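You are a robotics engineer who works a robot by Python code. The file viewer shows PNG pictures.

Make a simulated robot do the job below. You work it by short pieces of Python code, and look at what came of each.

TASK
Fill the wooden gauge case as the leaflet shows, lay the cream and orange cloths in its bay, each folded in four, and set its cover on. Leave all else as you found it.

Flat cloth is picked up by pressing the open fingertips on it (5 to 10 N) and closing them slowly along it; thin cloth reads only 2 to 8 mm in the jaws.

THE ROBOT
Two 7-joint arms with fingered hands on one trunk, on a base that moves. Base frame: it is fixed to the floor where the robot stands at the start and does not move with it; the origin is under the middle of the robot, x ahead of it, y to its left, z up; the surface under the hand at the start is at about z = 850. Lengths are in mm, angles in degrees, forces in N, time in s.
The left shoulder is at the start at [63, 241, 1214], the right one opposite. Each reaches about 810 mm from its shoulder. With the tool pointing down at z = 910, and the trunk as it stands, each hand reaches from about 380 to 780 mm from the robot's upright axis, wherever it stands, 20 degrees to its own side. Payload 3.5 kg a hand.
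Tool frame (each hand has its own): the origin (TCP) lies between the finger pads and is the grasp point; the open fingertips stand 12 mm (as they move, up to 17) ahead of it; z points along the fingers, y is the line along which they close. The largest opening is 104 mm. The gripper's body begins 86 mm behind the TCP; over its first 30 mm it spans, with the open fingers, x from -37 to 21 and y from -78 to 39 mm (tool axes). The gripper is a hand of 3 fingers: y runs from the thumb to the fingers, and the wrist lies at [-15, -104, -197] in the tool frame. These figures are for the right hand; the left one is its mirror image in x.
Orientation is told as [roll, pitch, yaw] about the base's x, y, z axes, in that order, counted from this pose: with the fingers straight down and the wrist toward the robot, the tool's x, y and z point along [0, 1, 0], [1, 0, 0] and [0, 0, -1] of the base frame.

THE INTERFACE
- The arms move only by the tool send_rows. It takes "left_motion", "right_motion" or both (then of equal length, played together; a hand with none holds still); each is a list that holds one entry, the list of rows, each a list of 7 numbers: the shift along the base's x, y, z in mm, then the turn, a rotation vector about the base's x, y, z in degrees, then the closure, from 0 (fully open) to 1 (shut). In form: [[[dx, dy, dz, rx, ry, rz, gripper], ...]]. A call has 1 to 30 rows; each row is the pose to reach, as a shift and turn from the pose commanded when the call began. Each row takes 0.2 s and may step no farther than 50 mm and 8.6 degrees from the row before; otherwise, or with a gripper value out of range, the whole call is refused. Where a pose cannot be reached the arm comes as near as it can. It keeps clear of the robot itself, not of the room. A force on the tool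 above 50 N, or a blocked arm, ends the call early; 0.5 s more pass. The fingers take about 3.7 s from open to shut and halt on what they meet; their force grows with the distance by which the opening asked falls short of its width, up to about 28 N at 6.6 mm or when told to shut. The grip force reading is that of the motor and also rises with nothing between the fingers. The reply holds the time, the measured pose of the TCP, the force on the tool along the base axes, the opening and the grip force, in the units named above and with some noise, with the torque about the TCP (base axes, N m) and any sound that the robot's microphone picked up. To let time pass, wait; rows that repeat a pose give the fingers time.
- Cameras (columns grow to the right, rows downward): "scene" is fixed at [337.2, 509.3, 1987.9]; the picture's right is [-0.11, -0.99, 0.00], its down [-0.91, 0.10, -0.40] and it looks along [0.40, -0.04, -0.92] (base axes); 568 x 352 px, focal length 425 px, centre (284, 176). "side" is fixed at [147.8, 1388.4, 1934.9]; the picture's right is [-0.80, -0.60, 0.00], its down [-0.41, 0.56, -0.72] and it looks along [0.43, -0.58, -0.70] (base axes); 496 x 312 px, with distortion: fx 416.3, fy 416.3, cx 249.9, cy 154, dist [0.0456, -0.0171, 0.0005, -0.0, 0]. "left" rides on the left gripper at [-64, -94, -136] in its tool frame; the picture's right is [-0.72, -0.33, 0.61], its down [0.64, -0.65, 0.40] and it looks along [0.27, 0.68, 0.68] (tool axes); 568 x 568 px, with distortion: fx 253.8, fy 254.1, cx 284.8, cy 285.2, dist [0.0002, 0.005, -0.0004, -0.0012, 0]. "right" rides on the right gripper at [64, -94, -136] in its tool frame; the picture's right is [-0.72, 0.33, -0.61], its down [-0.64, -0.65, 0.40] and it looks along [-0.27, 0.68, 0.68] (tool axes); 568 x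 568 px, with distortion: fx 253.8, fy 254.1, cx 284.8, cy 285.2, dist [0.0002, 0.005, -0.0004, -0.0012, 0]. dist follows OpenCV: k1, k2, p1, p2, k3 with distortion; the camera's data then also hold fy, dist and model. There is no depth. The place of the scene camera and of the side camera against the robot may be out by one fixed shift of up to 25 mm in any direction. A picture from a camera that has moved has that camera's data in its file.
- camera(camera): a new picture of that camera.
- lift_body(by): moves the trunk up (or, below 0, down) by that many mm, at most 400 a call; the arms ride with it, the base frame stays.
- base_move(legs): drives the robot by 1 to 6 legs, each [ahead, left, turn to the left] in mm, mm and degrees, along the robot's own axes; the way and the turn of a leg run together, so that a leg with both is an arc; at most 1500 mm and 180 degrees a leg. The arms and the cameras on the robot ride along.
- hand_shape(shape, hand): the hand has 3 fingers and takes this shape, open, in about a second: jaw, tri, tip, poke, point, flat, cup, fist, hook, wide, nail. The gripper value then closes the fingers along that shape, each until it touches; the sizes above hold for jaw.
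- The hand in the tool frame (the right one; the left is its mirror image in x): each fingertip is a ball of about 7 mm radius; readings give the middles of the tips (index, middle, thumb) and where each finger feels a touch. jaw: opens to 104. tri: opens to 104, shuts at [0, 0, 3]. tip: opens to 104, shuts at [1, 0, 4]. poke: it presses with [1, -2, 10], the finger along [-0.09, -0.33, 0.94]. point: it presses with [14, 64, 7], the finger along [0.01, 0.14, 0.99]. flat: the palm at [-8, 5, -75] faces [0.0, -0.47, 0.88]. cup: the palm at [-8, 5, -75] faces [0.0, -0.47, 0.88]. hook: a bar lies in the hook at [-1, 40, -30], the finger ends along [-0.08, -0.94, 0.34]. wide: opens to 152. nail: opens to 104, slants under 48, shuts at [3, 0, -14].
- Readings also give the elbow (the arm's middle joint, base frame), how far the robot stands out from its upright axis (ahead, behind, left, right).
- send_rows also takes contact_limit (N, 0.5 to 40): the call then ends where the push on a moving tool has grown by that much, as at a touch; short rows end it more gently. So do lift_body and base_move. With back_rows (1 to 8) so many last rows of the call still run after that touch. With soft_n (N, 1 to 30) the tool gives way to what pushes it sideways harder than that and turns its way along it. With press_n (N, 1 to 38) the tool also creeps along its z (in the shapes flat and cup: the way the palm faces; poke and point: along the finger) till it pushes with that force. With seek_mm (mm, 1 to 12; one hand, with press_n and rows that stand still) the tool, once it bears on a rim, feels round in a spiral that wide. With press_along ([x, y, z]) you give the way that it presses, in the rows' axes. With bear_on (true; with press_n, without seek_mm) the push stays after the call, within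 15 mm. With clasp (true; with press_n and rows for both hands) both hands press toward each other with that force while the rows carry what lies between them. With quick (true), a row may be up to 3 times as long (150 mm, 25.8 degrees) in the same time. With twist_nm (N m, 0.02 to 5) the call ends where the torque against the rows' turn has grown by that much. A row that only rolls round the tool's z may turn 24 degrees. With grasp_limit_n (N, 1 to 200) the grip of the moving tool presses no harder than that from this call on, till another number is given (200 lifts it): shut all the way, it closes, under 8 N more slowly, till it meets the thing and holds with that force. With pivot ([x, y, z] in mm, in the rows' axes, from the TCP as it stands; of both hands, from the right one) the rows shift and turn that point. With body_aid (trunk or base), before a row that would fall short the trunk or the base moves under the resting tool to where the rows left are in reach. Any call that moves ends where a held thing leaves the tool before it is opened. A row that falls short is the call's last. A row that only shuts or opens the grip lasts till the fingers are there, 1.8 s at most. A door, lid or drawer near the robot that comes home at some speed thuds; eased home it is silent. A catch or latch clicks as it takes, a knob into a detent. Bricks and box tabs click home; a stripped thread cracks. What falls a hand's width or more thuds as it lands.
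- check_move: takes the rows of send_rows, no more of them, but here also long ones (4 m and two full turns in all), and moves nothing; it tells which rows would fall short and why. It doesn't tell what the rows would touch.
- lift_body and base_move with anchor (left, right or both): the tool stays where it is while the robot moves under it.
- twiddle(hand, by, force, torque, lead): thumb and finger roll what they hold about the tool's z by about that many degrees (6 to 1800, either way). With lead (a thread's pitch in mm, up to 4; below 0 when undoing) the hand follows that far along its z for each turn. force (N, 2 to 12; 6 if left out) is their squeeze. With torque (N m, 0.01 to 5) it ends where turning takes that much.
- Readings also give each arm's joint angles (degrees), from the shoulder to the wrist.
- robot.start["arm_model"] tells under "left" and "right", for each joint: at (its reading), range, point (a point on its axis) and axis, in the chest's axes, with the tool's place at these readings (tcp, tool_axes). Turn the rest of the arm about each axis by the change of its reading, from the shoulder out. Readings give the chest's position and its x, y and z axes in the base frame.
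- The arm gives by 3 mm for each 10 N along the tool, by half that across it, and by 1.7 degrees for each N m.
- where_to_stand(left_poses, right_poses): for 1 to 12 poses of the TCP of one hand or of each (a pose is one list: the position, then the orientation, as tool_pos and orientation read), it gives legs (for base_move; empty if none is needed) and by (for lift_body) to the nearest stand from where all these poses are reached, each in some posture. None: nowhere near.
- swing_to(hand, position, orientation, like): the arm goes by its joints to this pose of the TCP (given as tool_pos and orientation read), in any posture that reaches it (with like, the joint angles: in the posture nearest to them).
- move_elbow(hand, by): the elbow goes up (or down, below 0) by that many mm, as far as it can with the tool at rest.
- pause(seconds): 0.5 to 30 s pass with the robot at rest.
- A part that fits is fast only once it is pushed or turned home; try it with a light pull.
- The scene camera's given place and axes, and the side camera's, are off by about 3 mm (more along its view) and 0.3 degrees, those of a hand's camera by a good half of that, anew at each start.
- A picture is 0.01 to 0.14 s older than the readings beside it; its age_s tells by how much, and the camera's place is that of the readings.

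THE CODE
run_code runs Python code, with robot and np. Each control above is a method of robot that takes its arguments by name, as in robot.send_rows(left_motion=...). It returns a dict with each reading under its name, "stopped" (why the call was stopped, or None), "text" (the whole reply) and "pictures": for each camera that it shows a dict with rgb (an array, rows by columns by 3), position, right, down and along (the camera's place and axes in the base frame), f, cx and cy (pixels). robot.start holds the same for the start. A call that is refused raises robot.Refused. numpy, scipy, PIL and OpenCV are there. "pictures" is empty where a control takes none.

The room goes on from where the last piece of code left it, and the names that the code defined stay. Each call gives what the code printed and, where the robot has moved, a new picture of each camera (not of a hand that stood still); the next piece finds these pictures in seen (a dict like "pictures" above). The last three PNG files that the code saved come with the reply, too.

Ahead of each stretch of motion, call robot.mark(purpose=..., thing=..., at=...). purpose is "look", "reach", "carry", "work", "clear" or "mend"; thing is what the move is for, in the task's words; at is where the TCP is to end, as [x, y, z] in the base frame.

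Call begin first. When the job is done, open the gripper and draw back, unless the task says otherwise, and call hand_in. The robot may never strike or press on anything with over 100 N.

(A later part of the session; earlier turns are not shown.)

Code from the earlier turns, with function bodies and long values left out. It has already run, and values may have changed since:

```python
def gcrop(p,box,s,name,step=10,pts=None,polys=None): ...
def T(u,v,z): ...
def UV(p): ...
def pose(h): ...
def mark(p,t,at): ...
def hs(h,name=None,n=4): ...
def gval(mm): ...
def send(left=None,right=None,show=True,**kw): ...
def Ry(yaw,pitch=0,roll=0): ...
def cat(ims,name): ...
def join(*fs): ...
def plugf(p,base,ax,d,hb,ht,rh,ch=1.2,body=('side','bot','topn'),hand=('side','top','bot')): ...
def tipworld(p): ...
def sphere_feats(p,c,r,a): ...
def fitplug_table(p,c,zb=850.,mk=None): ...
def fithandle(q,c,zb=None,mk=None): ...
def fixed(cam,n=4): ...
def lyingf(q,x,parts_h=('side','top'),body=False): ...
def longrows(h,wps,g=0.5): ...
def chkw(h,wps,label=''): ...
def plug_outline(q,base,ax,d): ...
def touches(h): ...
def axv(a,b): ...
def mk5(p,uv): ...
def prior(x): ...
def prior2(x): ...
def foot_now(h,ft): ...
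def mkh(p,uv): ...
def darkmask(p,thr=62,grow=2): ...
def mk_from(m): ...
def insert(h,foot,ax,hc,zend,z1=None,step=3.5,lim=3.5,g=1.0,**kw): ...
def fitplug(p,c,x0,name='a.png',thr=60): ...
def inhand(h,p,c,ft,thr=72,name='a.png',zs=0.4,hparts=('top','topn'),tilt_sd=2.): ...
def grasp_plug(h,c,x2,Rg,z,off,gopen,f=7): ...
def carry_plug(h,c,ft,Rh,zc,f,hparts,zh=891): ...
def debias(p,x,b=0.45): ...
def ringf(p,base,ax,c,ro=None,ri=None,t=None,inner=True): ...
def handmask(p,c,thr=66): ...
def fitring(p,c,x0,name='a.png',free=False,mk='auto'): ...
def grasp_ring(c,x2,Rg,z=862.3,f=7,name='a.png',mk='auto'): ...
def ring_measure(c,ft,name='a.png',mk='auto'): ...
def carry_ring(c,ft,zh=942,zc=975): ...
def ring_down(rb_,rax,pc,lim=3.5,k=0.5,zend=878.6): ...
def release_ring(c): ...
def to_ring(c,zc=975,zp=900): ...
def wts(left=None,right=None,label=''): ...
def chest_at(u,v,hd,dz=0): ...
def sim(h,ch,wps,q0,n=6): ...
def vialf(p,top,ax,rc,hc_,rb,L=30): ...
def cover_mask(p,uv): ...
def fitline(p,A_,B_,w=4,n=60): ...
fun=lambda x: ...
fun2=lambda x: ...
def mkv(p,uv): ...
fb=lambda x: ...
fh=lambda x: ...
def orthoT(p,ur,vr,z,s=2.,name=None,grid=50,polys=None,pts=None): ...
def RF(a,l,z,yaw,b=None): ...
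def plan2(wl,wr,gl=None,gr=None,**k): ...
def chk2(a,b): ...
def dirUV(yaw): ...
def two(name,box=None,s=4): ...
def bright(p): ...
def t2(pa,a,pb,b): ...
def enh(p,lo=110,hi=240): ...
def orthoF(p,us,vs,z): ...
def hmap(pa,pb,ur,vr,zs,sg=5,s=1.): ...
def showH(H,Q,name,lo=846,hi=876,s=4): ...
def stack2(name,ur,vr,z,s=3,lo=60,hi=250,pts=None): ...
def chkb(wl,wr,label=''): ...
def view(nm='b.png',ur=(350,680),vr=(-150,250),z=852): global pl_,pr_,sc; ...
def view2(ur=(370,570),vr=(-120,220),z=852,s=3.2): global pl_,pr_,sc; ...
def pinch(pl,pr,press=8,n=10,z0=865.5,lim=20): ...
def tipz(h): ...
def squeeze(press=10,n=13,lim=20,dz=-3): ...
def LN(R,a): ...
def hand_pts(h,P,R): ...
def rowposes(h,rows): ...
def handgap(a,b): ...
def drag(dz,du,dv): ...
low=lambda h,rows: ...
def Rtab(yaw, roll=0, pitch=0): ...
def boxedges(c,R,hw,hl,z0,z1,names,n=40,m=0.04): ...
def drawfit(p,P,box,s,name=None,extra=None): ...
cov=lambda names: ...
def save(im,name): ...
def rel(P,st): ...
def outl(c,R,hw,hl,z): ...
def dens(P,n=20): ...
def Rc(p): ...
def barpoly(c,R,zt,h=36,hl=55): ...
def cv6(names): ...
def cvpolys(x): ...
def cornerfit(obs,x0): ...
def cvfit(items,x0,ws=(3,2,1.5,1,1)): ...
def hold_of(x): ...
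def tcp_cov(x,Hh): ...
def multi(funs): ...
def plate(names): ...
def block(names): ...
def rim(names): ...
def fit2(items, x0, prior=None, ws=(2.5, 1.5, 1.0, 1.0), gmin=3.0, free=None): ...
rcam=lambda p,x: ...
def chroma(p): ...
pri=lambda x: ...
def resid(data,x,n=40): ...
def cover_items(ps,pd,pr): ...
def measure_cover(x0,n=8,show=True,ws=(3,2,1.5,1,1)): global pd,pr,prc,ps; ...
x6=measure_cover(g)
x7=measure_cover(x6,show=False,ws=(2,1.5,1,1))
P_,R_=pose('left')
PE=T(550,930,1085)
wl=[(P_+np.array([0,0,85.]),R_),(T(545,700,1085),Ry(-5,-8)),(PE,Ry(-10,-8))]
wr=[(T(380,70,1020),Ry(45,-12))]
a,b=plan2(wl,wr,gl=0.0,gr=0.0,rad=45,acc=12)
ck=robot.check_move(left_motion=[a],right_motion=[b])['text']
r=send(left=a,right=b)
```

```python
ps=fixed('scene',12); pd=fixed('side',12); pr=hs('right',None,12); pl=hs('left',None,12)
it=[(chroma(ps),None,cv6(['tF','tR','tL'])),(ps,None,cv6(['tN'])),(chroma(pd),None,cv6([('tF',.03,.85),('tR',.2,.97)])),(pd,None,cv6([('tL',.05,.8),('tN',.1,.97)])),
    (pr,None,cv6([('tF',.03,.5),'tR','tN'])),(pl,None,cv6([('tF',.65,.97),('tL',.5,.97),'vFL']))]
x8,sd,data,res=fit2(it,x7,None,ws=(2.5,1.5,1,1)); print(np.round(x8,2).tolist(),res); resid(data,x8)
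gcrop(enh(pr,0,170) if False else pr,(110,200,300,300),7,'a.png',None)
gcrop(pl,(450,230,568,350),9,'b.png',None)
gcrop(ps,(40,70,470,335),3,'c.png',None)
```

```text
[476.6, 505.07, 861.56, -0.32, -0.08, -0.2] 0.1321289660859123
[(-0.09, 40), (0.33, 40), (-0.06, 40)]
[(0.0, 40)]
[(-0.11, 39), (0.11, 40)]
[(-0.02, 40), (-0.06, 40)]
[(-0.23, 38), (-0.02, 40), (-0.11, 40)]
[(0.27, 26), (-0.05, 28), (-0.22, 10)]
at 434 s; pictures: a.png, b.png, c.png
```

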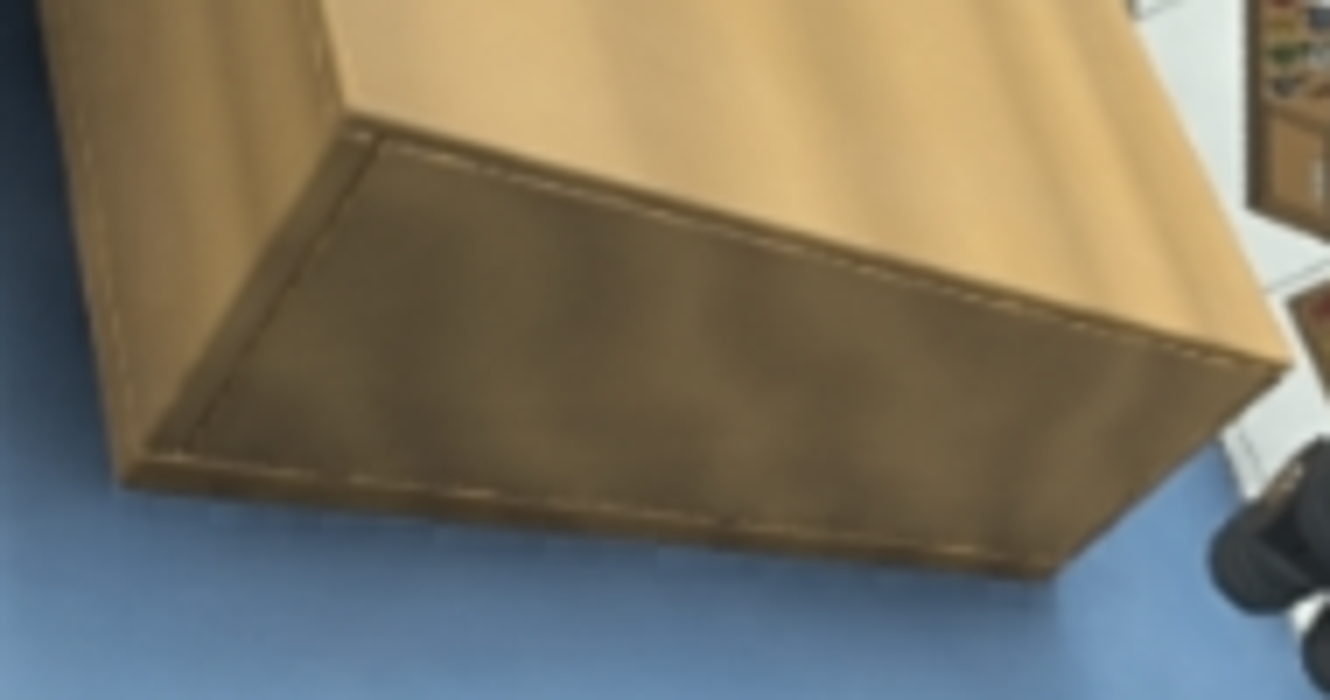

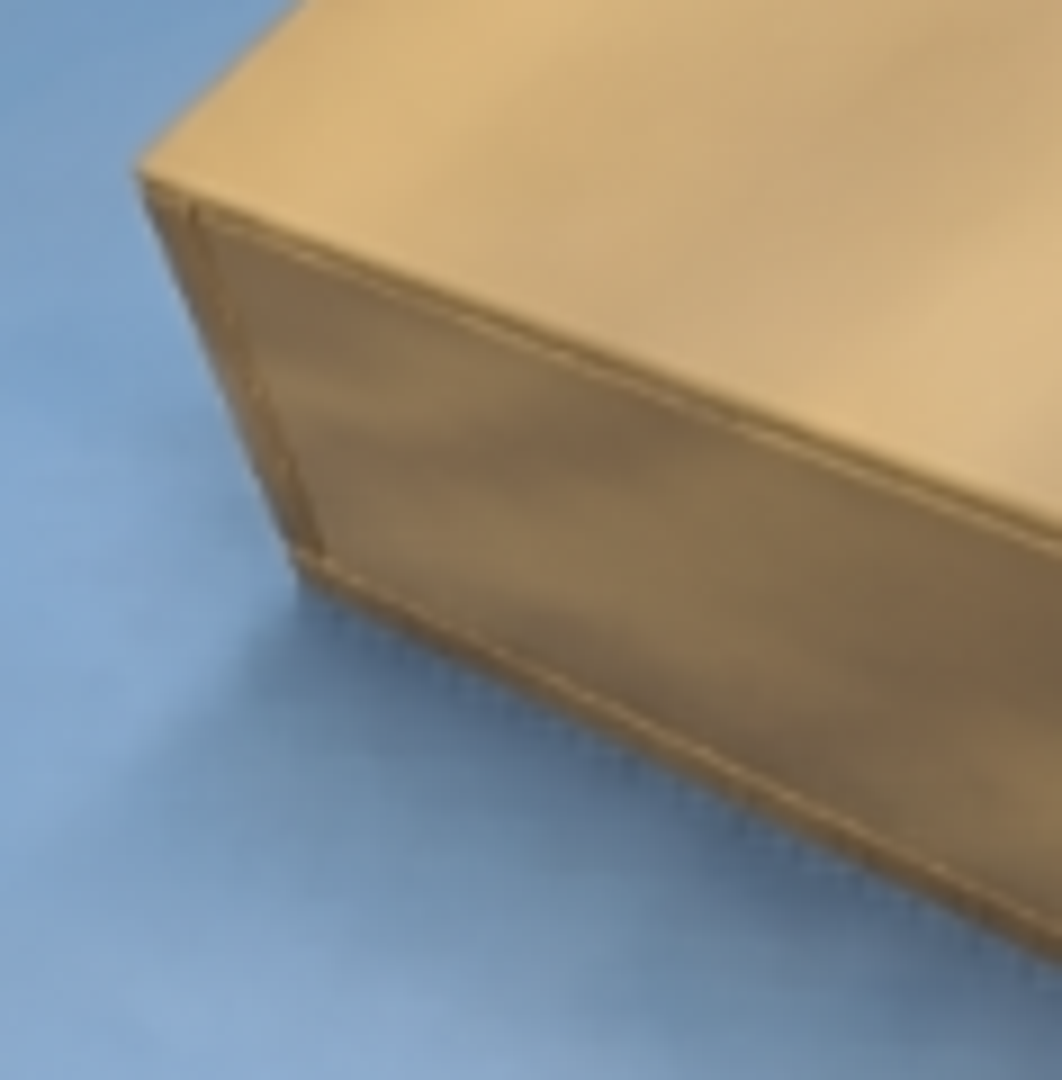

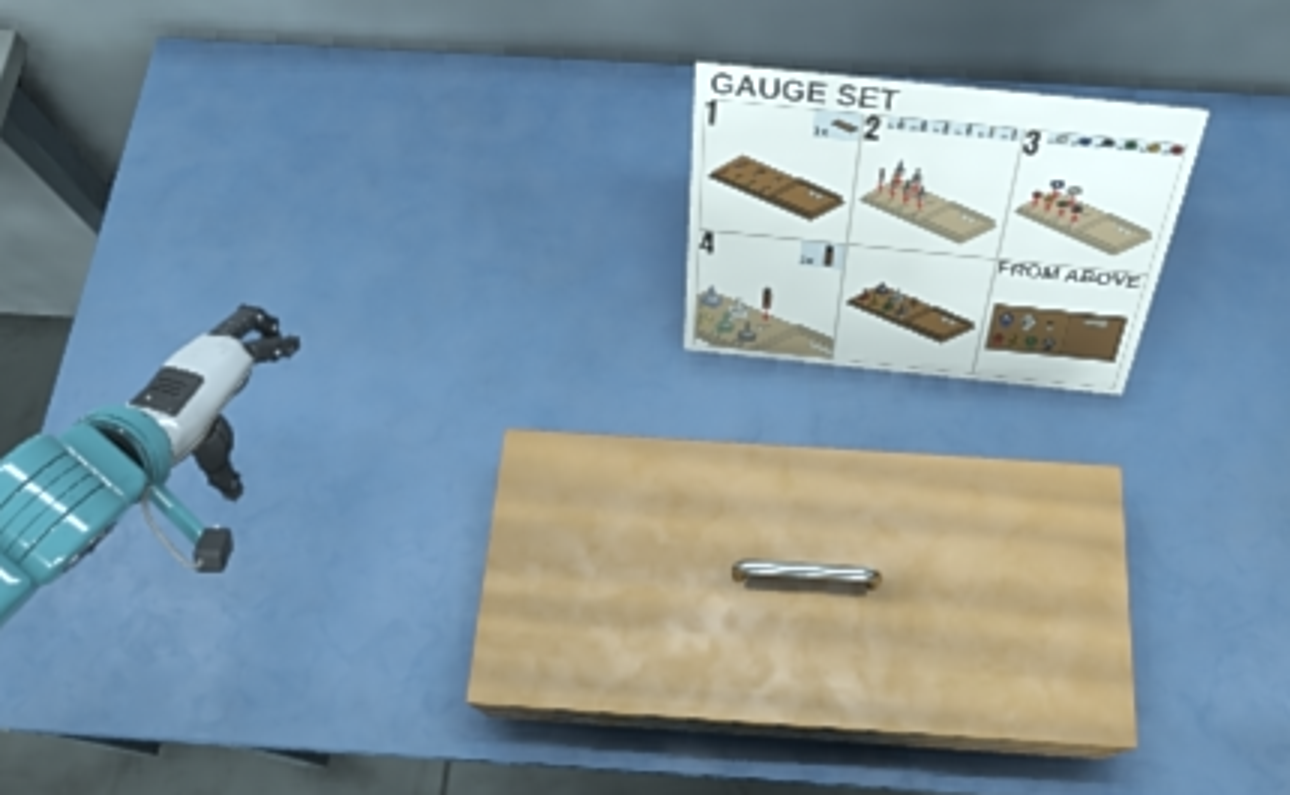

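Request:
hand_in()

```text
Handed in.
```

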